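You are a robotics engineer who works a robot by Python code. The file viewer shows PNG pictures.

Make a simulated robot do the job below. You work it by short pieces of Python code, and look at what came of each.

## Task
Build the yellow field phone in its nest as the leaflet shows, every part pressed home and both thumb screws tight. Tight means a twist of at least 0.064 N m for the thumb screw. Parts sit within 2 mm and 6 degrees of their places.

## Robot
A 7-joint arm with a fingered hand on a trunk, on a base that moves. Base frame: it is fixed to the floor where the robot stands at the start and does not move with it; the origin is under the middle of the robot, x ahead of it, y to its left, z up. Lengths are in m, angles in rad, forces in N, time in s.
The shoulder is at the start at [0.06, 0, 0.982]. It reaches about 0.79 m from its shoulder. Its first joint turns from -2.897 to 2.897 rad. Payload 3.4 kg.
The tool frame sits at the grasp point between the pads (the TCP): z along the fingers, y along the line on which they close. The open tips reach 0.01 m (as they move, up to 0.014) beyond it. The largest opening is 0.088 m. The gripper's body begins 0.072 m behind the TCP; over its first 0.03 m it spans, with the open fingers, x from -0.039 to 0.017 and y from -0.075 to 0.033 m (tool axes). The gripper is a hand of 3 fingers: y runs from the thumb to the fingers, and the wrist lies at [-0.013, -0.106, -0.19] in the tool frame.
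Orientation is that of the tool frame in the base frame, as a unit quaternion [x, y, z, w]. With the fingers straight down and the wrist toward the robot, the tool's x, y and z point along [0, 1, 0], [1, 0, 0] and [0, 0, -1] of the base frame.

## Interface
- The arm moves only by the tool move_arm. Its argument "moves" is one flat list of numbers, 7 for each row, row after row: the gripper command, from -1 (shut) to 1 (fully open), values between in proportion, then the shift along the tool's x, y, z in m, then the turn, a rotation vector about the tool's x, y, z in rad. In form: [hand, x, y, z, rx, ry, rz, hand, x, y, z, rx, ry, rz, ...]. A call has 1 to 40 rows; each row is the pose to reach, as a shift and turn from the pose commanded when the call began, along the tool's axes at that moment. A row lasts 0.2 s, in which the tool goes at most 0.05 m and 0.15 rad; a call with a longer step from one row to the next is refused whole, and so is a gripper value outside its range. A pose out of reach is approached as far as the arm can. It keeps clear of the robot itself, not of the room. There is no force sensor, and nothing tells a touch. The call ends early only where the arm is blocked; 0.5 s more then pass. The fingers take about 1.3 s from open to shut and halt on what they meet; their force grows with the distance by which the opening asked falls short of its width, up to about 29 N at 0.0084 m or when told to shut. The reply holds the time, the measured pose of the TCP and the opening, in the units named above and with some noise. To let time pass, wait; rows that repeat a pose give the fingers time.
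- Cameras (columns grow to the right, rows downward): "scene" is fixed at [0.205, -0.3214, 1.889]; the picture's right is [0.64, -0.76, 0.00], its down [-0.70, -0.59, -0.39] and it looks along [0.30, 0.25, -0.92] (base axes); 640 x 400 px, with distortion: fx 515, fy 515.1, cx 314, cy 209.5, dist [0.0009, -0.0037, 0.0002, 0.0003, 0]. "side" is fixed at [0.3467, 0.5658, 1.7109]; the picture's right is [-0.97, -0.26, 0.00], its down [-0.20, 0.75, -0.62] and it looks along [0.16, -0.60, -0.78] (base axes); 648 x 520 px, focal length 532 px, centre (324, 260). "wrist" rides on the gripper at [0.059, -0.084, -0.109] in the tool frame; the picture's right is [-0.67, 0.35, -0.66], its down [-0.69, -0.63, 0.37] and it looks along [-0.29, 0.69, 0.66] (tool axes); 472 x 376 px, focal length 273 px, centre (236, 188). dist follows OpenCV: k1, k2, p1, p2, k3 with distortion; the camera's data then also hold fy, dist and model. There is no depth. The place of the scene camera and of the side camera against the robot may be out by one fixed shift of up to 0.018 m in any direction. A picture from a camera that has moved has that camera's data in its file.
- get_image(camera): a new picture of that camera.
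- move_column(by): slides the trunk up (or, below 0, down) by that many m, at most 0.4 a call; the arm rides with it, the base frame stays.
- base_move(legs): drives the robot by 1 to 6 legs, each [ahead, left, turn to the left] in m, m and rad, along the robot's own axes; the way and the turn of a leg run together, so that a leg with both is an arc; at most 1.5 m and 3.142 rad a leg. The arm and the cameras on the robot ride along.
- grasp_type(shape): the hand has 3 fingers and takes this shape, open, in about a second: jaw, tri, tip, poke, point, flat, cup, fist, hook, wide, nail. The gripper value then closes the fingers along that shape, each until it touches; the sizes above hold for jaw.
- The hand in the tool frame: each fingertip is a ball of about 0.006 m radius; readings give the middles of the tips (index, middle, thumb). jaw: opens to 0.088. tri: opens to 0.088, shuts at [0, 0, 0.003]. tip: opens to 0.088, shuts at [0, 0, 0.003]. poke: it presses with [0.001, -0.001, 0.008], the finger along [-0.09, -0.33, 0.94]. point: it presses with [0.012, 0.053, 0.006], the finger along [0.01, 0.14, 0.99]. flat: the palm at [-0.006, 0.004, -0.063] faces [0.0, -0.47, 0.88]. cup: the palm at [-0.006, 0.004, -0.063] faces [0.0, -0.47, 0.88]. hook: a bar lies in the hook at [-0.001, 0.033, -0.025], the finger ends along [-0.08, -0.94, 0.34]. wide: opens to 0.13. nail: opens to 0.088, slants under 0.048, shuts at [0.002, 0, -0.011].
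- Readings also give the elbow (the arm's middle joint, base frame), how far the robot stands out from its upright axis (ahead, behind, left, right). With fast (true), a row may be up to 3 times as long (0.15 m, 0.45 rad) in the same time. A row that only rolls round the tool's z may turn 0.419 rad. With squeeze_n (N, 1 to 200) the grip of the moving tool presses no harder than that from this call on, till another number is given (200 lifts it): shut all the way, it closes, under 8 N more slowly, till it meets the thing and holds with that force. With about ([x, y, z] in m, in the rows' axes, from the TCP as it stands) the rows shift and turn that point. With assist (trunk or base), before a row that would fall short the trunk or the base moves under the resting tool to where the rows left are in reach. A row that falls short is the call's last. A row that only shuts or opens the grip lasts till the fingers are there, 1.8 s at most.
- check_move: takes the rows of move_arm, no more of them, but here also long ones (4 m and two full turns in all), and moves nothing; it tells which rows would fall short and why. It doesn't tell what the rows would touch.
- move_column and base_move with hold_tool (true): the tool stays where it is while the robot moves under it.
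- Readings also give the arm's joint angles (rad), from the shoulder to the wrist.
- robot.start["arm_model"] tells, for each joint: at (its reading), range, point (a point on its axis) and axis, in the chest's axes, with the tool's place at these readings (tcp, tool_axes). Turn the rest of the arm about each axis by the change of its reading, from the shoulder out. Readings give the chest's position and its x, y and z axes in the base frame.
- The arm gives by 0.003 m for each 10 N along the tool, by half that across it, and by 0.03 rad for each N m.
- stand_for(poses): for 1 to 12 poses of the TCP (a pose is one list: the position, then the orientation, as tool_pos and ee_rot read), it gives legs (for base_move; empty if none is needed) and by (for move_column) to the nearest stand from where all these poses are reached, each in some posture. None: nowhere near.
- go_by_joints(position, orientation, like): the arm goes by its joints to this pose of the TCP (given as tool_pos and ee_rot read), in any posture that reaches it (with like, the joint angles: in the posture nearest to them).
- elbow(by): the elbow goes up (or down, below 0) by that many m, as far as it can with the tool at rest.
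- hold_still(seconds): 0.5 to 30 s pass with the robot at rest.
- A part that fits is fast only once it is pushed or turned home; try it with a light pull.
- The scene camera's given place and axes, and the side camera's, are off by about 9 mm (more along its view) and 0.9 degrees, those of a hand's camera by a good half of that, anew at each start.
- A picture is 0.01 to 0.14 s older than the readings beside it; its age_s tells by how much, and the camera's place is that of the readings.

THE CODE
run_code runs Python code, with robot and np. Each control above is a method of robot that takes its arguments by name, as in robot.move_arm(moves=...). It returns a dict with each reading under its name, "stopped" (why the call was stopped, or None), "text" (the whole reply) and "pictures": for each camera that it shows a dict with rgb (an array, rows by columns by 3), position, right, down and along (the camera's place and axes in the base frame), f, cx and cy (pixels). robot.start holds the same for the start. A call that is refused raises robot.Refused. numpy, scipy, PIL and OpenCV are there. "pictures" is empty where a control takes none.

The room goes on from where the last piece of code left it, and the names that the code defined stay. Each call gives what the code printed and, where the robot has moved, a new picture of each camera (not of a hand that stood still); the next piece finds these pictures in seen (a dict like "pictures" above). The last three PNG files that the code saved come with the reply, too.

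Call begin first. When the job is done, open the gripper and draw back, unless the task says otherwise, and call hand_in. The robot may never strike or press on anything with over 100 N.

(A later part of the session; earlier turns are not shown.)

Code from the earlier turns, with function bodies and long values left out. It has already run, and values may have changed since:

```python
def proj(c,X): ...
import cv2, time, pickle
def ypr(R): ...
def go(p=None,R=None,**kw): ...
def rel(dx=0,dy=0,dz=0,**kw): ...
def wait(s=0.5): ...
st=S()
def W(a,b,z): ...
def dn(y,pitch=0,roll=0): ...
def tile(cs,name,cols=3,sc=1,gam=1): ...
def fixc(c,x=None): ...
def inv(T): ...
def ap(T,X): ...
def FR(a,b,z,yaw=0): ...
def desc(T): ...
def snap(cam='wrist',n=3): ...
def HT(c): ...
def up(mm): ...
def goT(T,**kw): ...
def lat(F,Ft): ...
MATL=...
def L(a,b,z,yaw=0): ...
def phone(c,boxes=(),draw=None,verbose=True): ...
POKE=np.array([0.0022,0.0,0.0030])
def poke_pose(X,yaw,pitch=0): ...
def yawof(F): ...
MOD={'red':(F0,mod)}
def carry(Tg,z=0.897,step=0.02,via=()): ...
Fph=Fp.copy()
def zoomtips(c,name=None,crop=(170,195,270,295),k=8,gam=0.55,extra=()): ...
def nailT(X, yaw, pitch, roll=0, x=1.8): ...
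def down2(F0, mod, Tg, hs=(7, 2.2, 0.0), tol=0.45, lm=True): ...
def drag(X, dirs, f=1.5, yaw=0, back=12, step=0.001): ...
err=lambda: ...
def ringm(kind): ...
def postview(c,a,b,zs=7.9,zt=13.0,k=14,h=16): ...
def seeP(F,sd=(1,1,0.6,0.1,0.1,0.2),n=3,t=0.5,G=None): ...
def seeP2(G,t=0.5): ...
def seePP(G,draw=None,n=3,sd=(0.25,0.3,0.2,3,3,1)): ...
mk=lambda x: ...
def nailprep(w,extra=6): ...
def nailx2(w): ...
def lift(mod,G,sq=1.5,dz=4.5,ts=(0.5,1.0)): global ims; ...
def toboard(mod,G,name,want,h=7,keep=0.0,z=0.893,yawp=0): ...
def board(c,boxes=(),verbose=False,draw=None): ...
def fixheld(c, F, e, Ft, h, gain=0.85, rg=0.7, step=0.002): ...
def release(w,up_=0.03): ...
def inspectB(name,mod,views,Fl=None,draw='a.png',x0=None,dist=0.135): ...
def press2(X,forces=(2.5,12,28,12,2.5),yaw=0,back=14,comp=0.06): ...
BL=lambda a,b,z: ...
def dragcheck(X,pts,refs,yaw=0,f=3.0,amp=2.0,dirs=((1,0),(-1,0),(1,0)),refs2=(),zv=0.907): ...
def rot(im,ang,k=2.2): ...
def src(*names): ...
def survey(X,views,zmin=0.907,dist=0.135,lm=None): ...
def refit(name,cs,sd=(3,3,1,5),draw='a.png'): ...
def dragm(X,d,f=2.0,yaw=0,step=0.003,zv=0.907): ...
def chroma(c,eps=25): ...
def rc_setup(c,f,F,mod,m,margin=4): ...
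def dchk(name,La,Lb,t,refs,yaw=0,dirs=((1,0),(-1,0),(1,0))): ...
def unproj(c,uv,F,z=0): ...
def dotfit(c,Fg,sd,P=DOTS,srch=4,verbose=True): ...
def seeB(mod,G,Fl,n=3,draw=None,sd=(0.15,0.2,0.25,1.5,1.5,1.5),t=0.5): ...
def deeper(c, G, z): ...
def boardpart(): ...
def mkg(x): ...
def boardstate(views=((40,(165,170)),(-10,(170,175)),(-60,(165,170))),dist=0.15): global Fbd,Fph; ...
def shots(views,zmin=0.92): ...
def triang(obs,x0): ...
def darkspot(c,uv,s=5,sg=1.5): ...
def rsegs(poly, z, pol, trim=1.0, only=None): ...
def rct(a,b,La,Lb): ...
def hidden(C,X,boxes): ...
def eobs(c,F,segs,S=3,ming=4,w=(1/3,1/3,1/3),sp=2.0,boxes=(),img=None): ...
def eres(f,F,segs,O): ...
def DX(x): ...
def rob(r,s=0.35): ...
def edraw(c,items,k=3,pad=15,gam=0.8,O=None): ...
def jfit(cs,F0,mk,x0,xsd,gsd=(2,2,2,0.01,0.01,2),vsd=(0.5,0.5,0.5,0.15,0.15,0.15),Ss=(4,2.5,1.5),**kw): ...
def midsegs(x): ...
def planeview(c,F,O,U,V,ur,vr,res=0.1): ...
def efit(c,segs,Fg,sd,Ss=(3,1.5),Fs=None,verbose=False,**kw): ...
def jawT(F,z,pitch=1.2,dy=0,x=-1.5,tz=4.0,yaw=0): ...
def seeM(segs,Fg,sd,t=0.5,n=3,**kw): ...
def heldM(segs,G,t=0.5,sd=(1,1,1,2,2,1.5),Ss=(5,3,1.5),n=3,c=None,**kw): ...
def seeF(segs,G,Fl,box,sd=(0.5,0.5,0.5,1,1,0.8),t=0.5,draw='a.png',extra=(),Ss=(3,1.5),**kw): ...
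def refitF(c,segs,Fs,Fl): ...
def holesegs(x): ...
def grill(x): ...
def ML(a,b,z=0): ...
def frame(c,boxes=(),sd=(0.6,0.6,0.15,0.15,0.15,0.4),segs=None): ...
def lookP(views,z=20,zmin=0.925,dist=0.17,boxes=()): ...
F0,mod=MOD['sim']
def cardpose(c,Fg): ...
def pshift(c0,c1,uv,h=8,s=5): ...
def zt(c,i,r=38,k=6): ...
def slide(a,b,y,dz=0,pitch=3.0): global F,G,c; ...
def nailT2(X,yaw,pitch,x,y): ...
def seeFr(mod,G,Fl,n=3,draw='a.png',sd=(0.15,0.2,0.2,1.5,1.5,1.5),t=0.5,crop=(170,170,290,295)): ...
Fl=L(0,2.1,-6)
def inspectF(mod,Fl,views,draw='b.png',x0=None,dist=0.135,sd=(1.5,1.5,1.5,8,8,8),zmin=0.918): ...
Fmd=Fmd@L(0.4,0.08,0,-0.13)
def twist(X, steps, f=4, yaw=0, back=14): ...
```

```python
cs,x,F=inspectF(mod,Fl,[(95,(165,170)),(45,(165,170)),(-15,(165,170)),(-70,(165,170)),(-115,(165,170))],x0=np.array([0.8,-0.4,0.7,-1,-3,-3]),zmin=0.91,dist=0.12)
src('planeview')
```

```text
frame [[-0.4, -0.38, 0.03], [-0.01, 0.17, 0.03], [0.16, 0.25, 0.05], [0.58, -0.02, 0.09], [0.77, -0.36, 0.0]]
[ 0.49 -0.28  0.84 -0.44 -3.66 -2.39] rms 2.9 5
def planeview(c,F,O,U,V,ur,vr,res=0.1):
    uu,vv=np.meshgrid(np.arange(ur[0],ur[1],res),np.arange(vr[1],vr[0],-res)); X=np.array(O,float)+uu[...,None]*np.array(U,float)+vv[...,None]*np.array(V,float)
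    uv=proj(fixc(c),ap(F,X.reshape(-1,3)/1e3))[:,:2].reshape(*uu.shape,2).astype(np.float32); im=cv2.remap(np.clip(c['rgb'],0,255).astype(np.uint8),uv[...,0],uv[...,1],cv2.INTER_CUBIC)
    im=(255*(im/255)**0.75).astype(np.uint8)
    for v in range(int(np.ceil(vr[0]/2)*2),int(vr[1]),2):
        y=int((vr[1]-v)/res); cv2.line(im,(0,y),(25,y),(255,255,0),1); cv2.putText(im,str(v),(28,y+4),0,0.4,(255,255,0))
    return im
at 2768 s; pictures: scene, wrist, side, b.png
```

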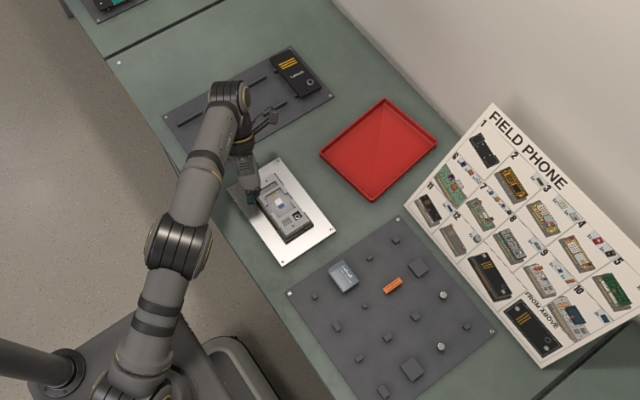

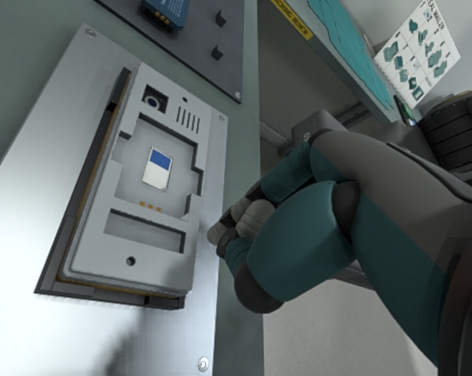

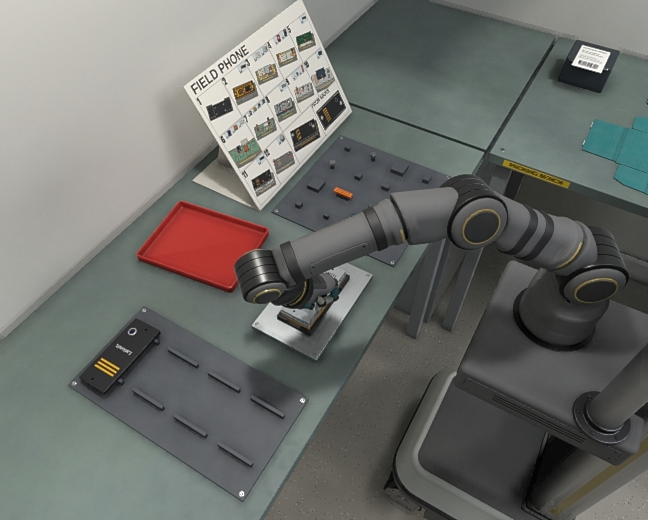

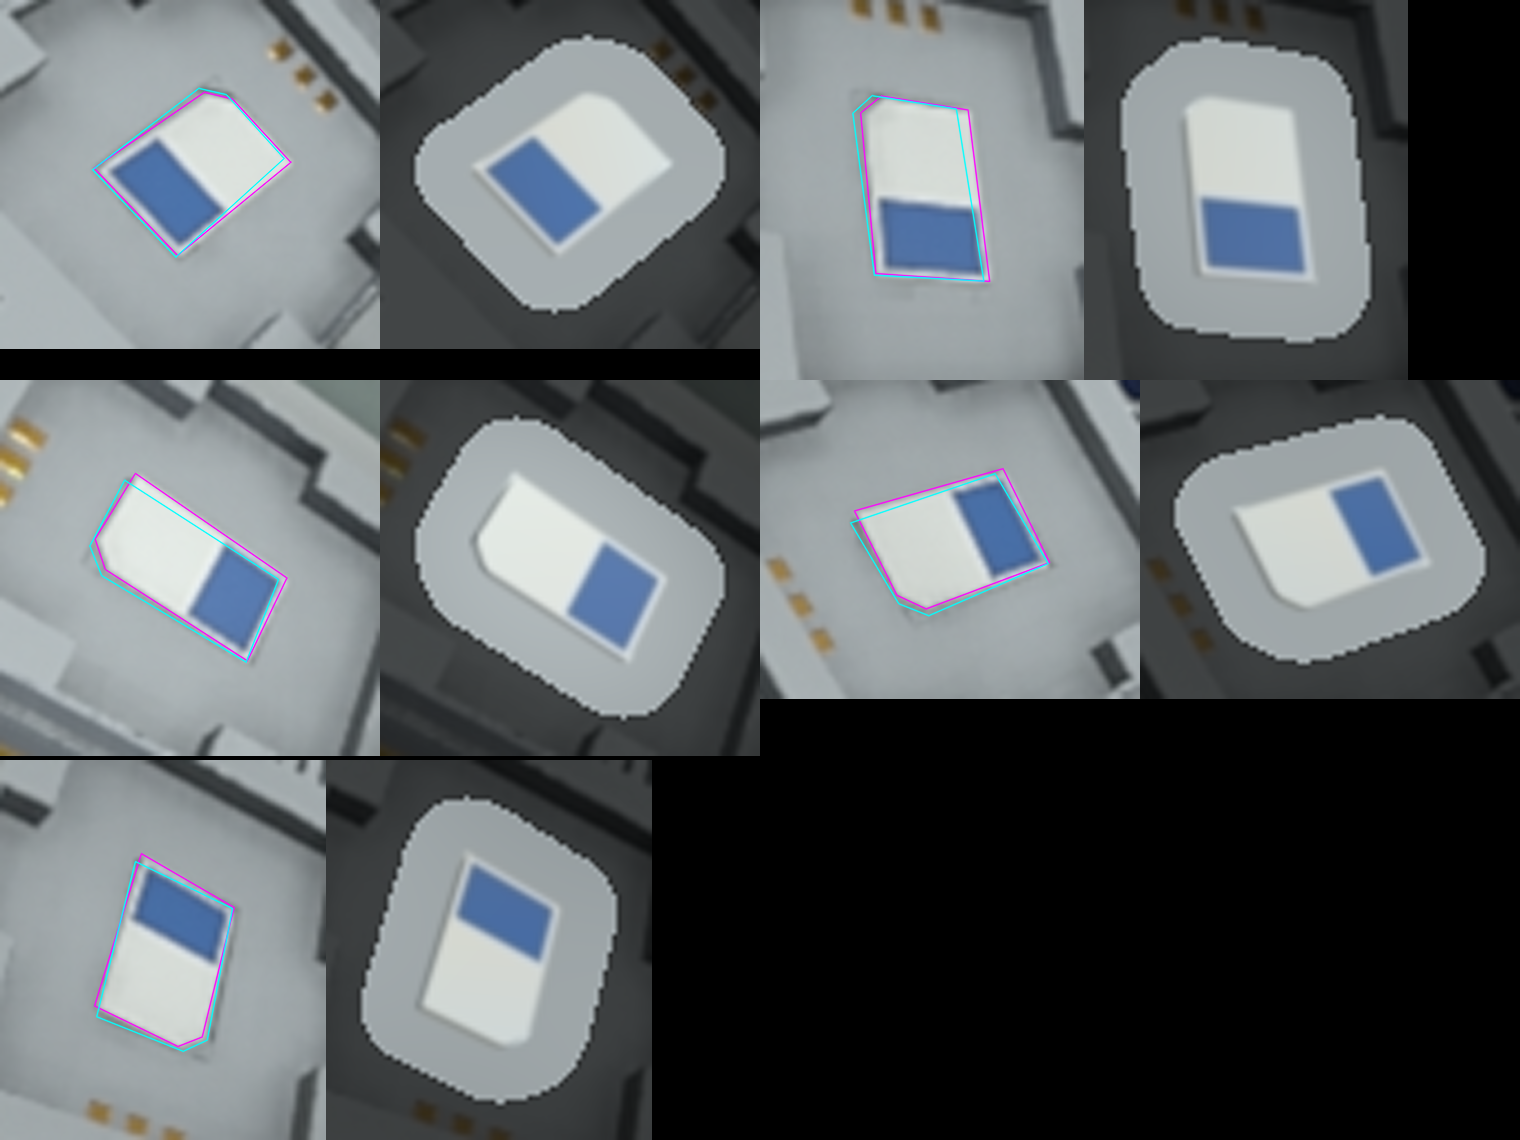

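```python
go(np.r_[st.p[:2],0.92],dn(0))
c=drag(ML(13.5,10.5,-6),[(-1.5,0),(-3,0.2),(-4.5,0.3),(-6,0.4)],f=1.5,yaw=0,back=16)
cs,x,F=inspectF(mod,Fl,[(45,(165,170)),(-15,(165,170)),(-80,(165,170))],x0=np.array([0.2,0,0.3,0,0,-1]),zmin=0.91,dist=0.12)
```

```text
tip at [13.35 10.34 17.89] force 4.2 N shell [-0.19  0.   -0.09]
  tip at [12.03 10.49 17.85] force 4.0 N shell [-0.21  0.   -0.07]
  tip at [10.48 10.7  18.47] force 6.1 N shell [-0.17  0.   -0.04]
  tip at [ 9.14 10.58 18.29] force 5.5 N shell [-0.21  0.   -0.05]
  tip at [ 8.06 10.58 18.26] force 5.4 N shell [-0.27  0.   -0.05]
  frame [[-0.18, -0.06, 0.08], [-0.02, -0.04, 0.04], [0.47, -0.08, 0.2]]
[-0.24 -0.38  0.27  0.05  2.1  -0.31] rms 2.9 3
at 2793 s; pictures: scene, wrist, side, b.png
```

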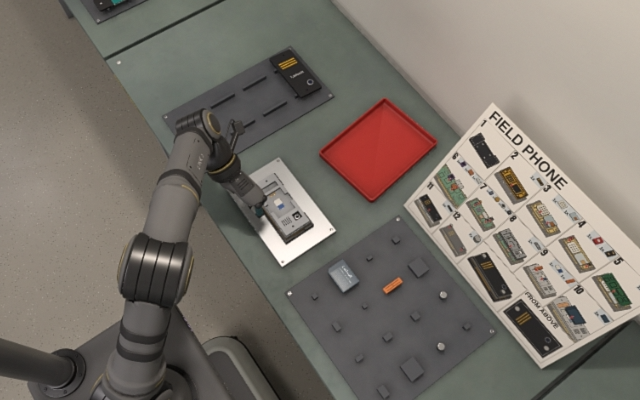

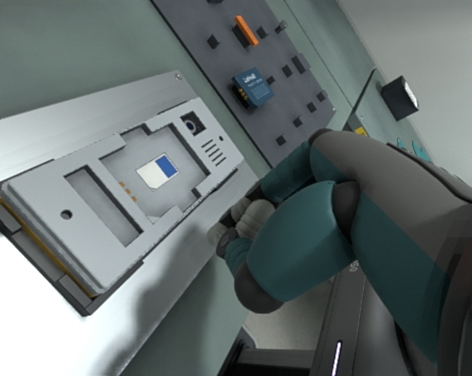

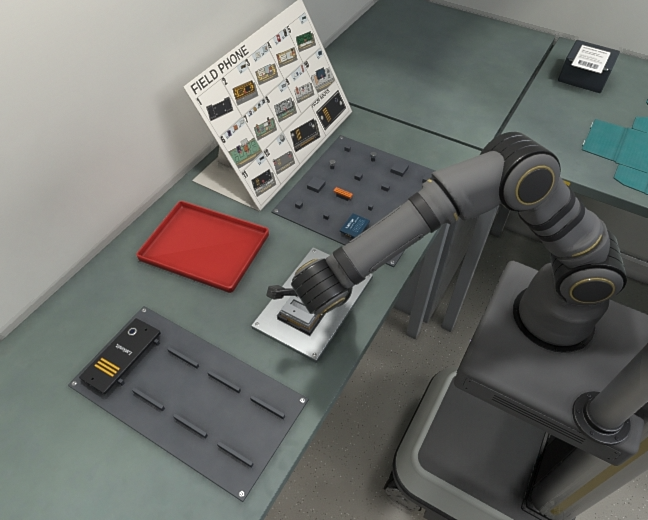

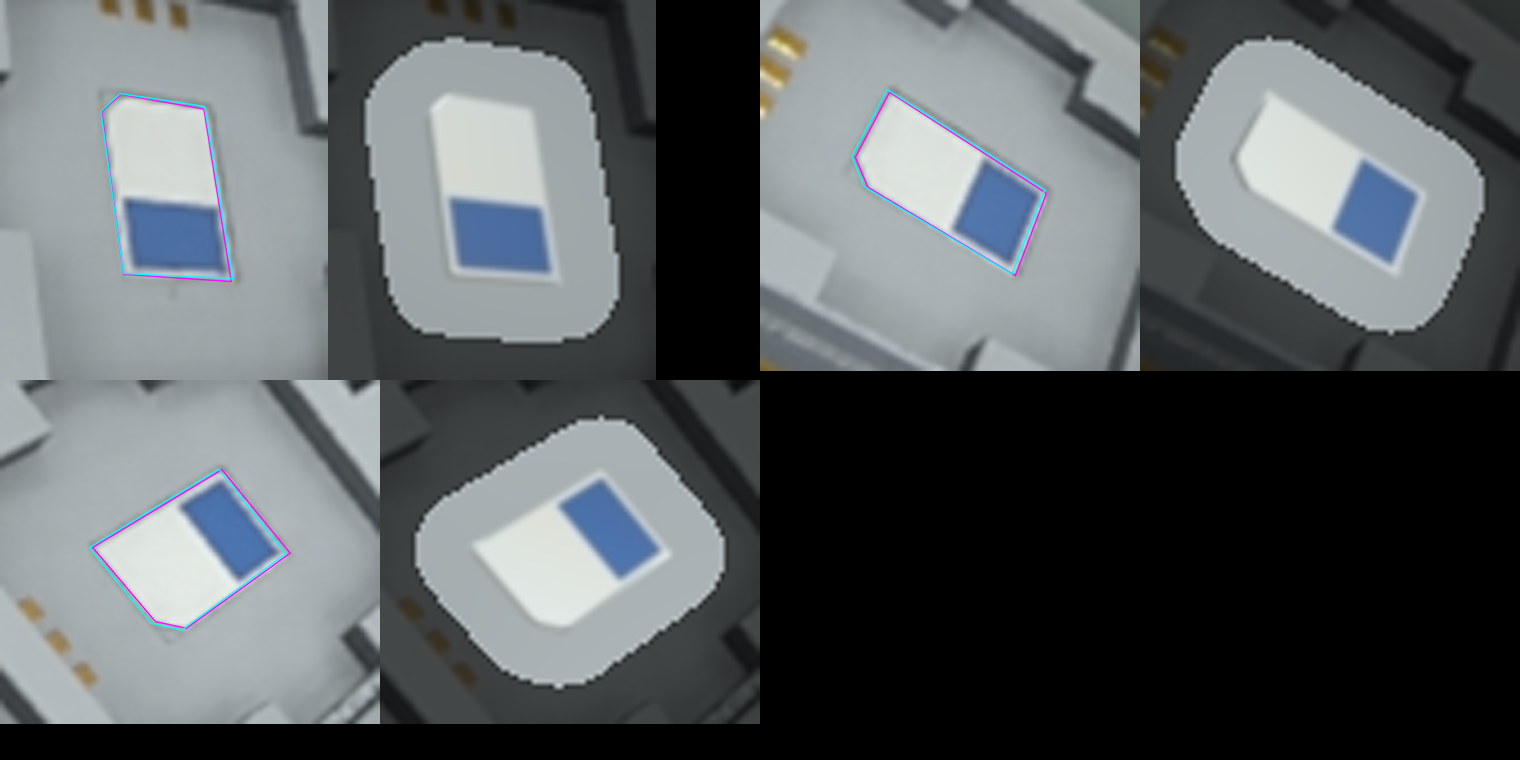

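```python
go(np.r_[st.p[:2],0.92],dn(0))
o=press2(ML(-0.5,2.0,-5.5),back=18)
cs,x,F=inspectF(mod,Fl,[(45,(165,170)),(-15,(165,170)),(-80,(165,170))],x0=np.array([0,0,0,0,0,0]),zmin=0.91,dist=0.12)
```

```text
tip [-0.84  1.91 18.12] force 4.3 [1.1 0.  1.8]
  tip [-0.76  2.31 17.23] force 10.9 [ 2.  -1.1  2.3]
  tip [-0.78  2.38 16.97] force 26.0 [ 2.1 -1.5  1.9]
  tip [-1.39  2.53 17.48] force 11.7 [2.1 0.1 1.7]
  tip [-1.01  2.84 18.01] force 3.9 [0.9 3.6 3.4]
  frame [[-0.47, 0.19, 0.06], [-0.21, 0.04, 0.04], [0.23, 0.06, 0.18]]
[ 0.28 -0.38  0.27 -0.24  1.27  0.36] rms 2.7 3
at 2817 s; pictures: scene, wrist, side, b.png
```

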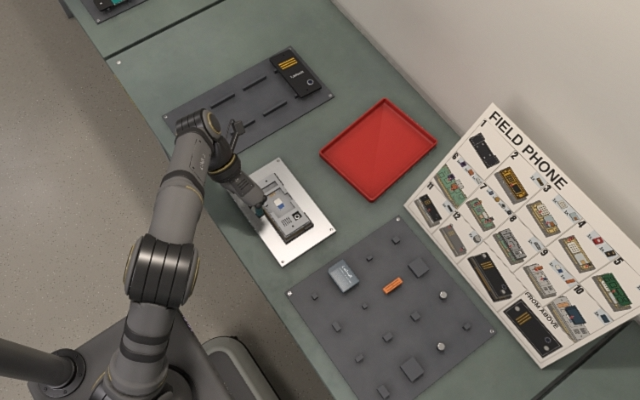

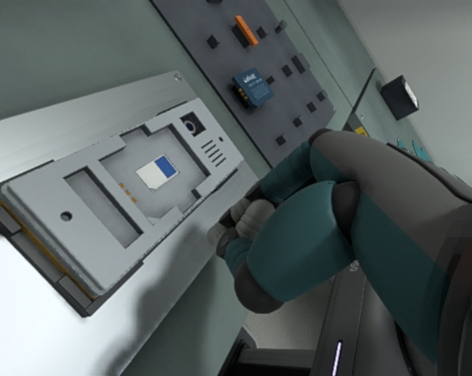

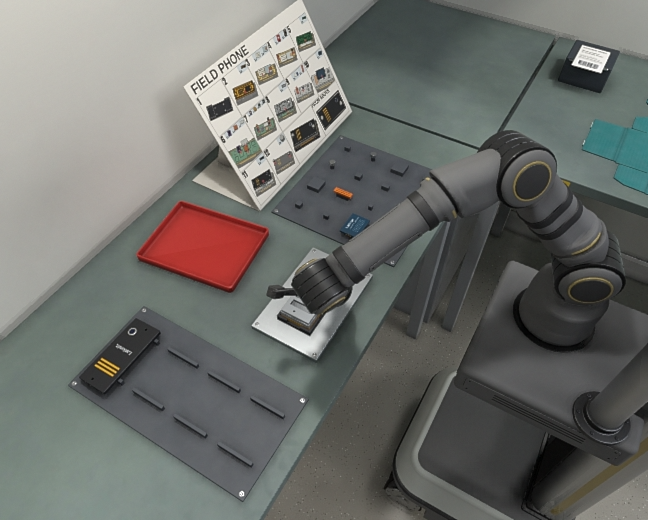

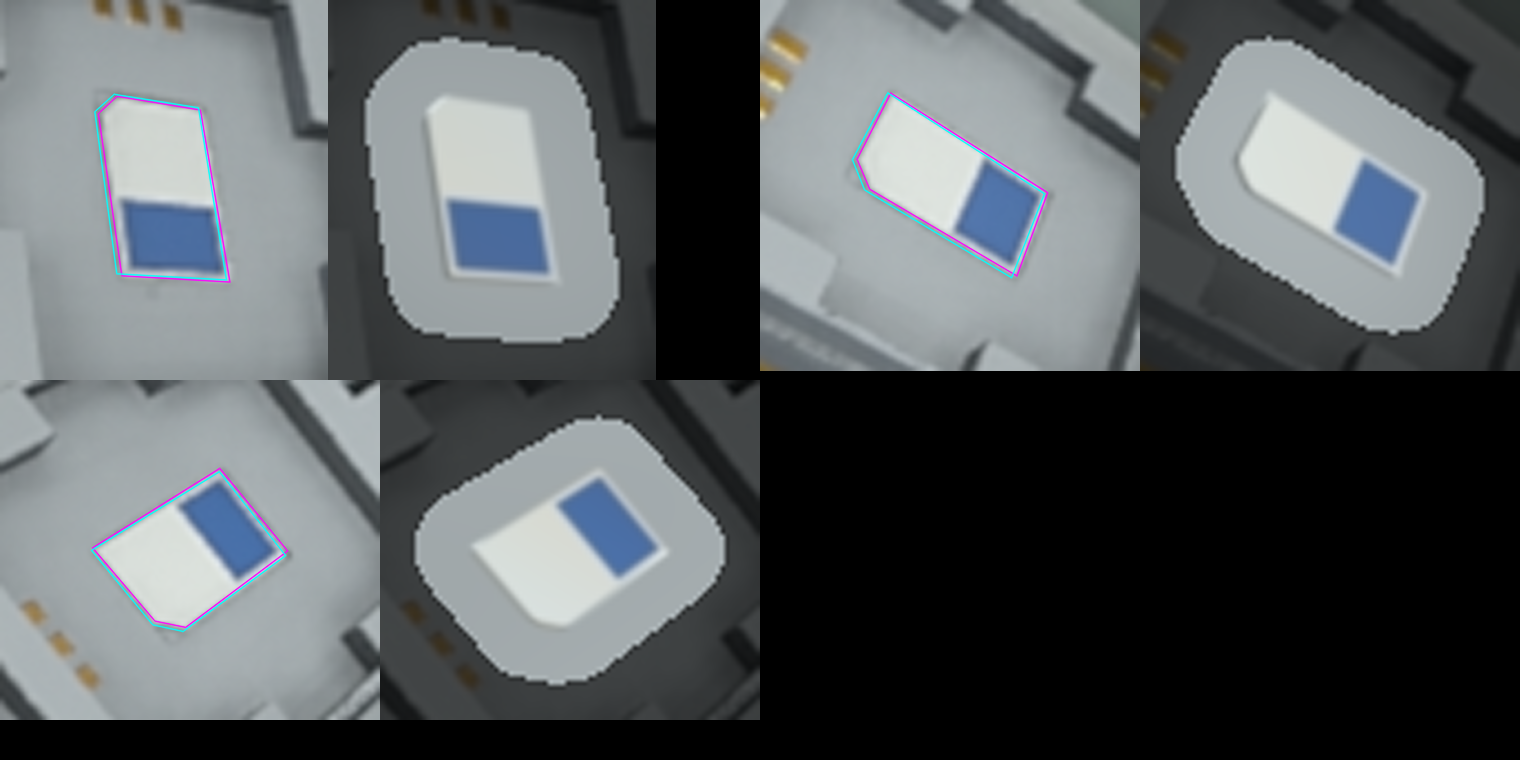

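```python
go(np.r_[st.p[:2],0.92],dn(0))
pts=[ML(-5,0,-5.8),ML(5,0,-5.8),ML(5,-9,-5.8),ML(-5,-9,-5.8)]
refs=[ML(-6,24,-6),ML(0,24,-6),ML(6,24,-6),ML(21.3,12,0),ML(21.3,-8,0)]
sh=dragcheck(ML(0,2.0,-5.3),pts,refs,dirs=((-1,0.5),(1,0),(-1,0.5)),zv=0.912,amp=2.5)
```

```text
tip [-2.61  4.01 18.05] force 3.9
fitpart: nothing seen
  tip [ 2.21  3.05 18.15] force 4.2
fitpart: nothing seen
  part [-0.02  0.  ] ref [0.05 0.08] ref2 
fitpart: nothing seen
  tip [-1.79  3.39 18.07] force 4.0
fitpart: nothing seen
  part [-0.78  0.37] ref [-0.17  0.07] ref2
at 2847 s; pictures: scene, wrist, side
```

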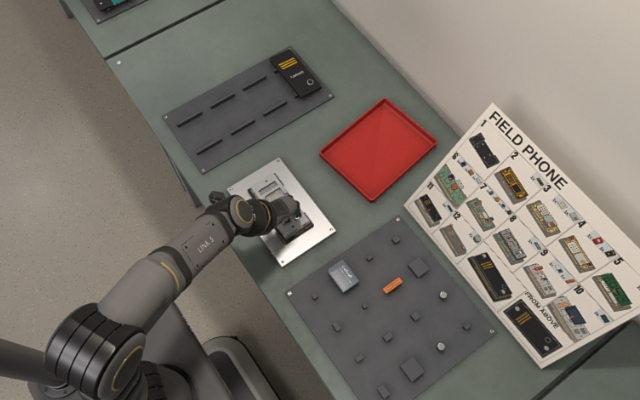

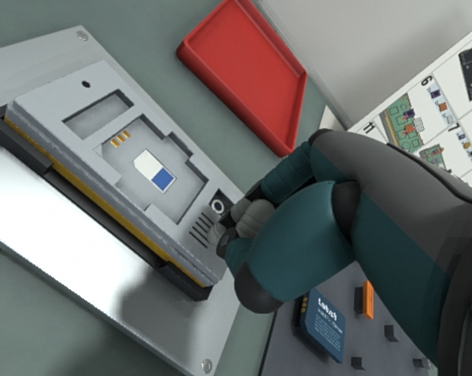

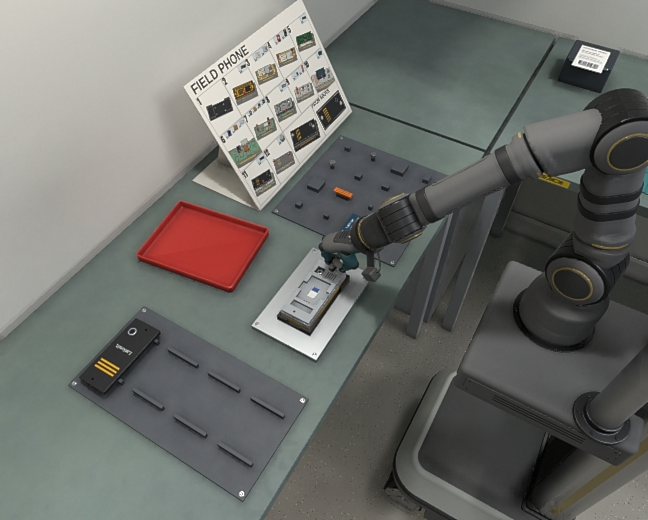

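```python
o=press2(ML(0,2.0,-5.5),forces=(2.5,15,38,15,2.5),back=18)
o=press2(ML(0,9.0,-5.5),forces=(2.5,28,2.5),back=10)
o=press2(ML(0,-5.0,-5.5),forces=(2.5,28,2.5),back=18)
sh=dragcheck(ML(0,2.0,-5.3),pts,refs,dirs=((-1,0.5),(1,-0.5),(-1,0.5),(1,-0.5)),zv=0.912,amp=2.5)
```

```text
fitpart: nothing seen
  tip [-0.44  2.3  18.01] force 3.9 [ 2.  -0.2  2.6]
fitpart: nothing seen
  tip [ 0.37  1.94 16.96] force 12.9 [ 2.1 -1.   2.4]
fitpart: nothing seen
  tip [-0.06  2.1  16.66] force 34.9 [ 2.1 -1.   2.4]
  tip [-1.91  2.6  18.03] force 16.5 [1.  1.7 2.5]
  tip [-1.39  2.53 18.81] force 6.6 [1.4 5.1 4.2]
  tip [-0.85  9.46 17.44] force 2.0 [ 2.9 -1.7  2.4]
  tip [-1.79  9.81 17.55] force 27.9 [ 2.8 -0.1  2.8]
  tip [-0.97  9.7  18.81] force 6.6 [1.  3.8 4.1]
  tip [ 0.   -4.71 17.73] force 3.0 [ 2.5 -1.5  2.6]
  tip [-0.49 -4.14 17.04] force 26.2 [ 1.9 -1.6  2.3]
  tip [-0.64 -3.9  18.14] force 4.4 [0.6 1.6 2.9]
  tip [-2.01  2.88 17.34] force 1.5
  tip [ 2.31  1.58 17.69] force 2.7
  part [ 0.76 -0.55] ref [0.18 0.03] ref2 
  tip [-2.26  3.96 18.23] force 4.5
  part [-0.58  0.68] ref [-0.1   0.15] ref2 
  tip [ 3.25  0.71 17.5 ] force 2.1
  part [ 0.46 -0.51] ref [ 0.06 -0.09] ref2
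at 2915 s; pictures: scene, wrist, side
```

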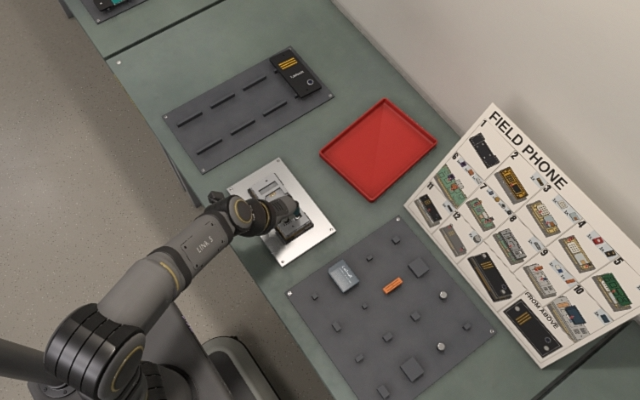

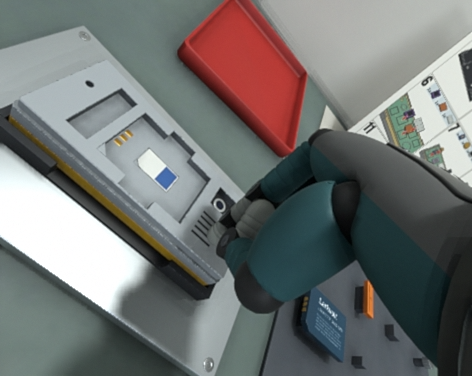

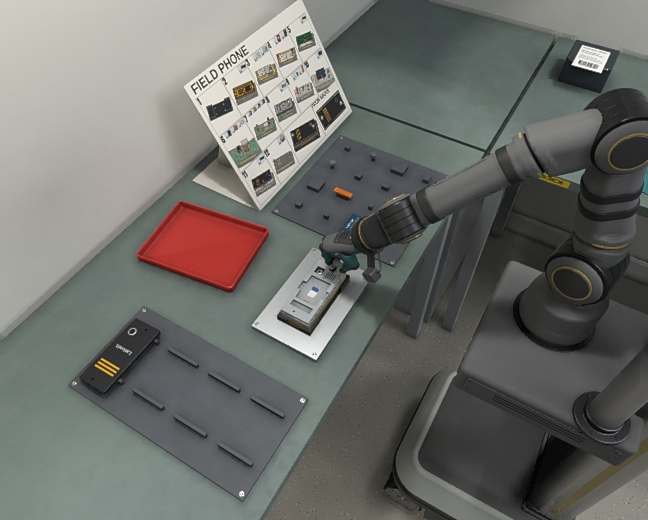

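```python
go(np.r_[st.p[:2],0.94],dn(0))
print([k for k in MOD], [ (m[0] if isinstance(m,(list,tuple)) else m) for m in MATL] if not isinstance(MATL,dict) else list(MATL))
F0,mod=MOD['antenna']; print(desc(F0),mod)
cs=survey(F0[:3,3],[(-50,(165,170)),(0,(165,170)),(60,(165,170))],zmin=0.915)
F0=refit('antenna',cs,sd=(3,3,2,5))
import os; print([f for f in os.listdir('.') if f.endswith('.png')])
```

```text
['red', 'black', 'purple', 'copper', 'shield', 'blue', 'gold', 'speaker', 'camera', 'sim', 'antenna', 'battery'] ['antenna', 'battery', 'ms0', 'ms1', 'ms2', 'ms3']
abz [ 570.47 -134.27  871.77] yaw -0.14 tilt(about b,a) 0.00 0.00 {'poly': array([[ 21.1497,   6.153 ],
       [-21.1497,   6.153 ],
       [-21.1497,  -6.153 ],
       [ 21.1497,  -6.153 ]]), 't': np.float64(4.132351840315394)}
  hand abz [ 512.13 -135.01  916.04] vs cmd [0.45 0.92 0.46] vs read [-1.6  0.  -0.7] rot [-0.19 -0.09  0.  ] antenna
  hand abz [ 535.37 -180.36  914.72] vs cmd [ 1.42  0.01 -0.86] vs read [ 0.  -0.4 -0.5] rot [0.13 0.06 0.1 ] antenna ms0
  hand abz [ 593.51 -189.38  915.3 ] vs cmd [ 1.38 -0.43 -0.28] vs read [ 0.2 -0.3 -0.5] rot [-0.26  0.03 -0.01] antenna battery ms0
[ 0.03  0.01 -0.11 -0.18] rms 3.7 3
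abz [ 570.5  -134.27  871.66] yaw -0.32 tilt(about b,a) 0.00 0.00
['t.png', 'a.png', 'c.png', 'cw.png', 'aw.png', 'bw.png', 'b.png']
at 2925 s; pictures: scene, wrist, side
```

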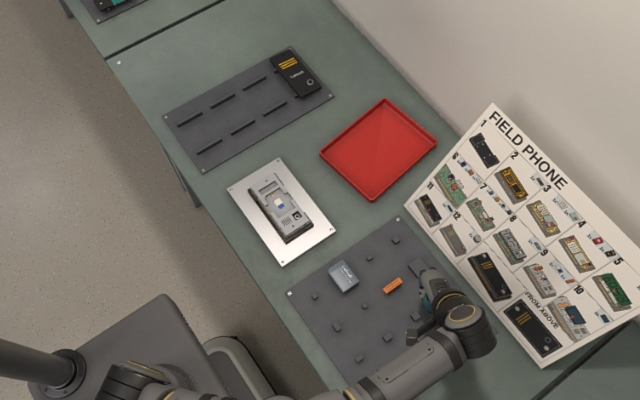

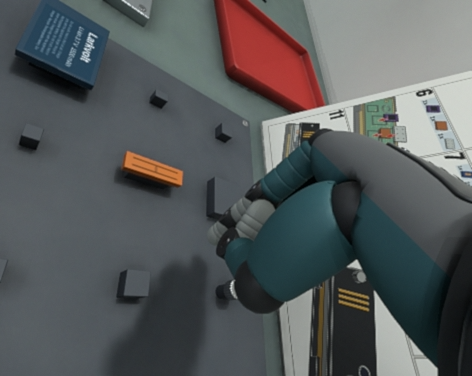

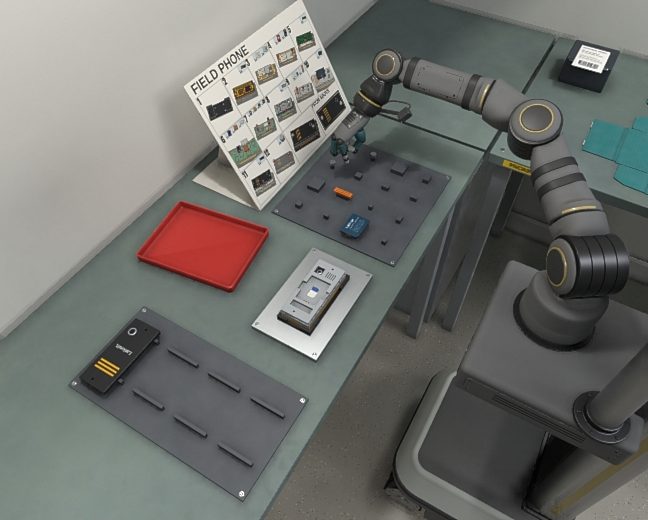

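View /tmp/a.png

```text
The path /tmp/a.png does not exist. Please provide a valid path.
```

```python
print(os.getcwd())
csA=cs
ims=[]
for c in cs:
    uv=proj(fixc(c),F0[None,:3,3])[0,:2].astype(int)
    im=np.clip(c['rgb'][uv[1]-45:uv[1]+45,uv[0]-45:uv[0]+45],0,255).astype(np.uint8)
    ims.append((255*(cv2.resize(im,None,fx=5.5,fy=5.5,interpolation=cv2.INTER_CUBIC)/255)**0.7).astype(np.uint8))
tile(ims,'b.png',cols=3)
ims=[planeview(cs[1],F0,(0,-6.1,0),(1,0,0),(0,0,1),(-30,30),(-22,4),0.1),planeview(cs[2],F0,(0,-6.1,0),(1,0,0),(0,0,1),(-30,30),(-22,4),0.1),planeview(cs[0],F0,(-21.1,0,0),(0,-1,0),(0,0,1),(-30,30),(-22,4),0.1),planeview(cs[2],F0,(0,0,0),(1,0,0),(0,1,0),(-30,30),(-13,13),0.1)]
tile(ims,'c.png',cols=2)
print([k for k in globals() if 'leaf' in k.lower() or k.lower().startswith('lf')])
```

```text
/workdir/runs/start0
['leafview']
at 2925 s; pictures: b.png, c.png
```

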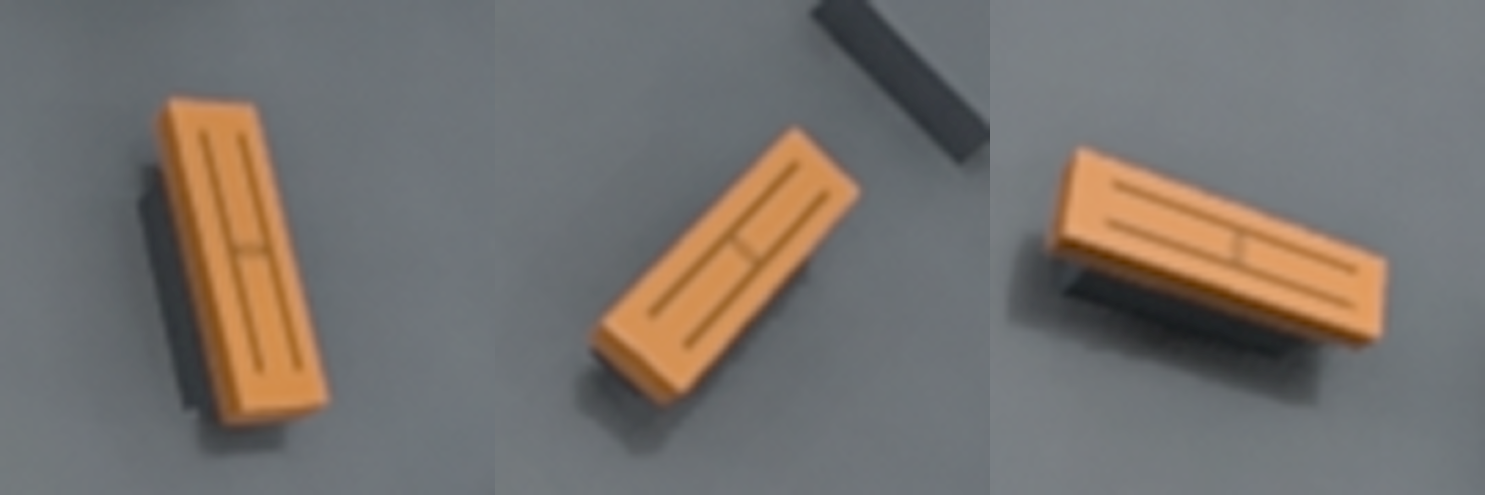

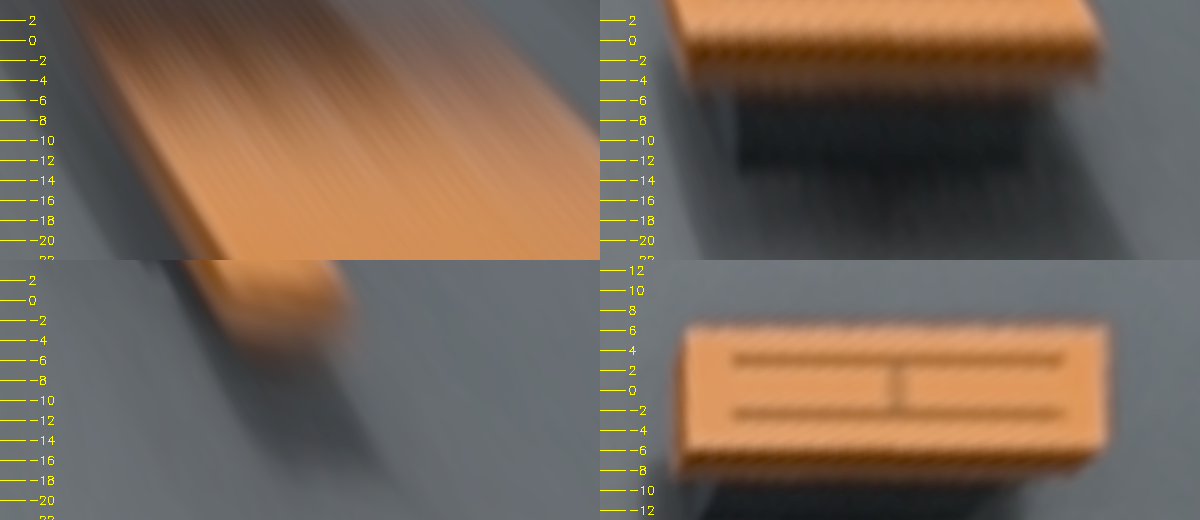

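```python
mod=dict(mod,t=5.7); MOD['antenna']=(F0,mod); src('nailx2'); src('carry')
go(np.r_[st.p[:2],0.94],dn(60))
cs=shots([(ML(0,44,0),90,(165,170),0.135),(ML(0,44,0),30,(165,170),0.135),(ML(0,44,0),-40,(165,170),0.135)])
for c in cs: frame(c); print(lat(c['Fmd'],Fmd).round(2),np.round(st.fq,2))
ims=[planeview(c,c['Fmd'],(0,44,0),(1,0,0),(0,1,0),(-30,30),(-13,13),0.1) for c in cs]
for im in ims: cv2.rectangle(im,(300-213,130-63),(300+213,130+63),(0,255,255),1)
ims+=[planeview(cs[0],cs[0]['Fmd'],(0,50.3,0),(1,0,0),(0,0,1),(-30,30),(-14,4),0.1),planeview(cs[1],cs[1]['Fmd'],(0,50.3,0),(1,0,0),(0,0,1),(-30,30),(-14,4),0.1),planeview(cs[2],cs[2]['Fmd'],(21.3,44,0),(0,-1,0),(0,0,1),(-30,30),(-14,4),0.1)]
tile(ims,'c.png',cols=2)
```

```text
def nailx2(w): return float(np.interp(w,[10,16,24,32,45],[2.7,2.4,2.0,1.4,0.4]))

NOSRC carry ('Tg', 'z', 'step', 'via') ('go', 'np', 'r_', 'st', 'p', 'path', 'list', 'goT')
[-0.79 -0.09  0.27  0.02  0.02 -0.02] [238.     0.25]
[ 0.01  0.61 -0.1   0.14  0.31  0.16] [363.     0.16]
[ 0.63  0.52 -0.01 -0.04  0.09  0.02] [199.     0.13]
at 2936 s; pictures: scene, wrist, side, c.png
```

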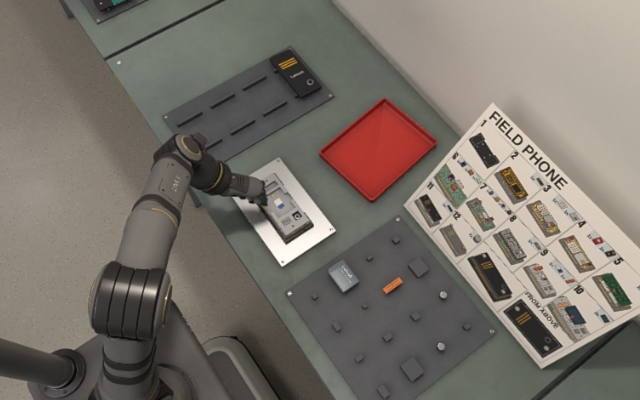

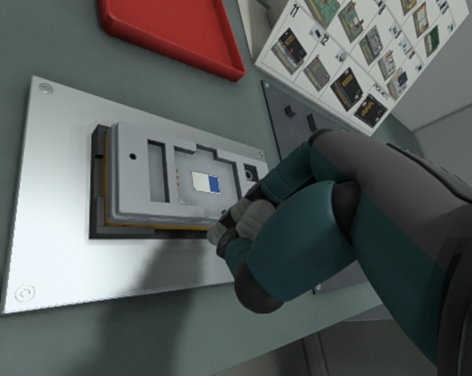

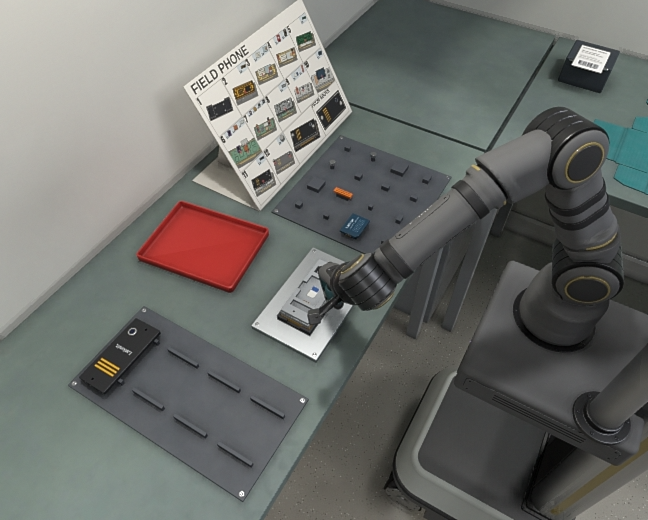

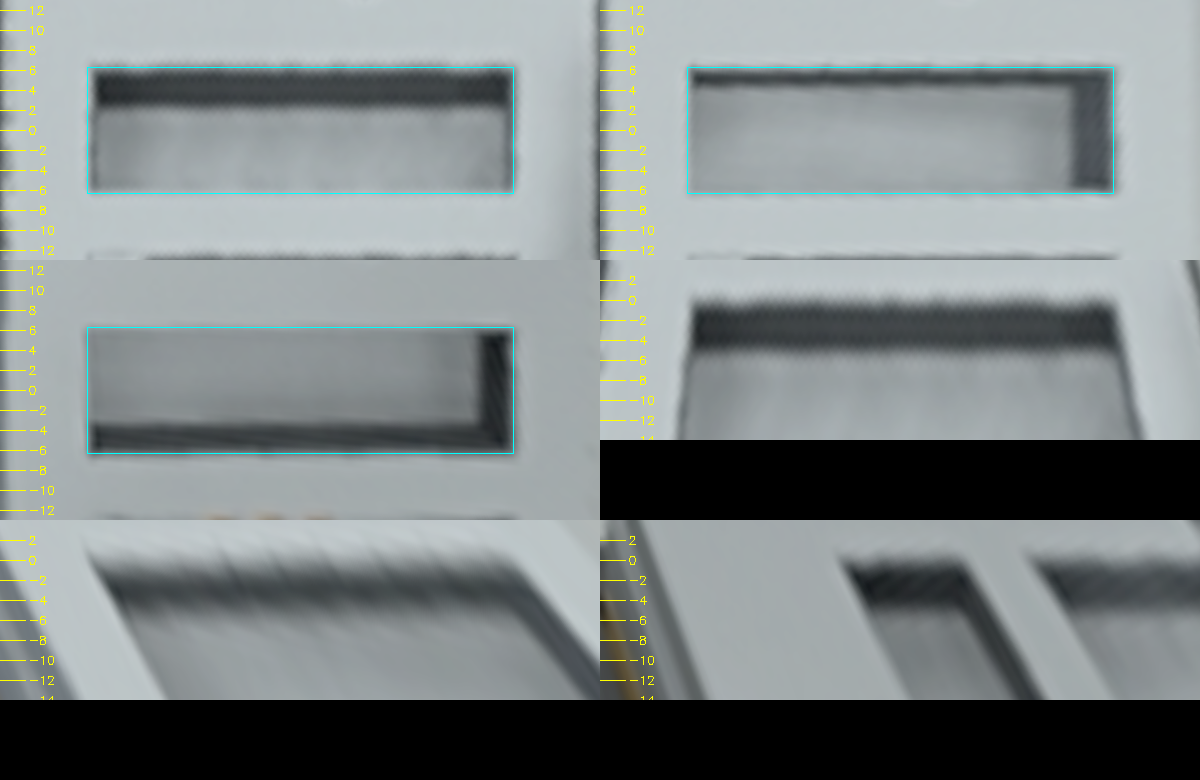

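```python
Fmd=Fmd@L(0,0.3,0,0.05)
mod=dict(mod,t=5.2); MOD['antenna']=(F0,mod); Fl=L(0,44,0)
go(np.r_[st.p[:2],0.94],dn(30)); nailprep(12,6)
yw=90+(yawof(F0)-yawof(FR(0,0,0,0)))
Tg=nailT(F0[:3,3]-[0,0,0.0025],yw,2.5,x=nailx2(12))
carry(up(20)@Tg,0.94,0.04)
c,G,F=down2(F0,mod,Tg,hs=(9,4.5,0.0))
zoomtips(c,'a.png',crop=(150,150,310,310),k=5,gam=0.7,extra=[(F,mod)])
```

```text
cmdz 874.6 z-cmd -1.0 read-cmd -0.3 in hand xyz [ 3.56 -0.8   2.  ] tilt about y -0.2 about x 2.5 [[1.6, 14.2, -9.7], [1.0, -15.8, -10.5]] [1902.     3.9]
  cmdz 870.1 z-cmd -0.5 read-cmd -0.2 in hand xyz [ 2.44 -0.6  -2.04] tilt about y -0.2 about x 2.5 [[1.6, 14.2, -9.7], [1.0, -15.8, -10.5]] [1880.     4.1]
  cmdz 865.6 z-cmd -0.6 read-cmd -0.5 in hand xyz [ 2.5  -0.5  -6.61] tilt about y -0.3 about x 2.5 [[1.6, 14.2, -9.7], [1.0, -15.8, -10.5]] [1982.     4.2]
  err tool xy [0.13 0.13]
at 2951 s; pictures: scene, wrist, side, a.png
```

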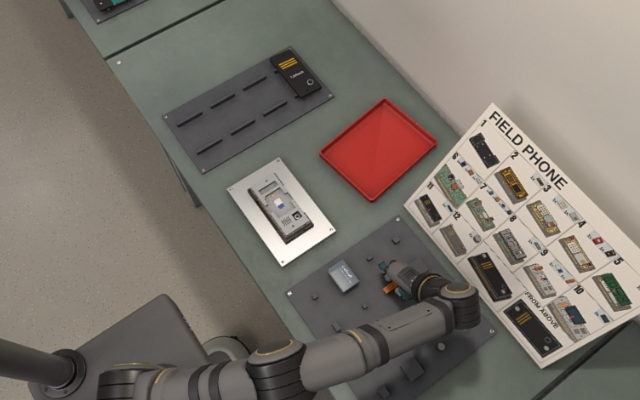

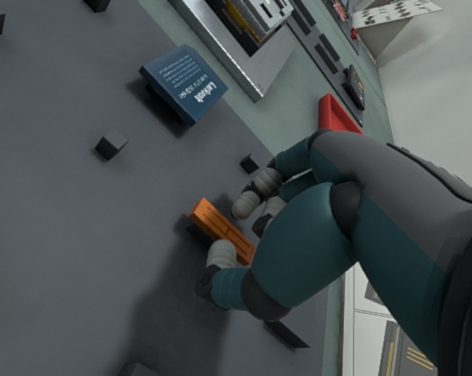

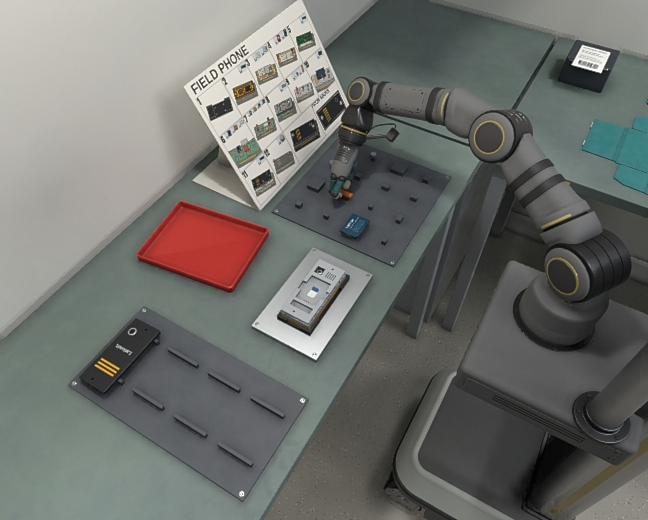

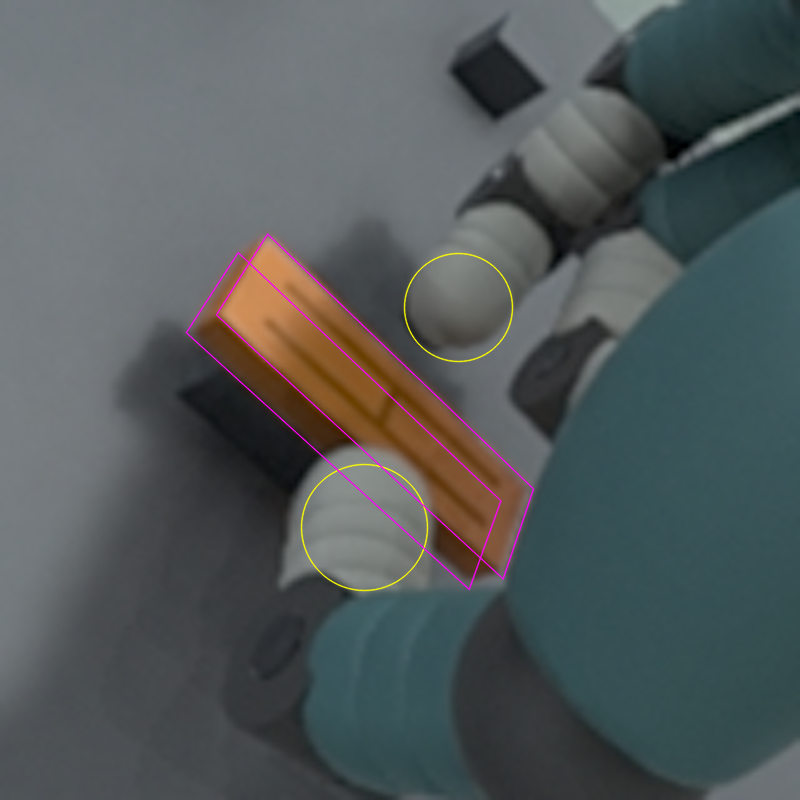

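```python
c,G=lift(mod,G,sq=1.5,dz=4.5,ts=(0.5,))
```

```text
t 2953.1 in hand xyz [ 2.47 -1.99 -6.34] tilt about y -0.2 about x 2.8 gap 0.0067 [[3.1, 8.1, -9.8], [2.6, -12.4, -10.7]] [1518.    4.]
  t 2954.5 in hand xyz [ 2.22 -2.69 -5.81] tilt about y -3.4 about x -0.4 gap 0.0065 [[3.1, 8.1, -9.8], [2.6, -12.4, -10.7]] [1509.     4.3]
at 2955 s; pictures: scene, wrist, side, c.png
```

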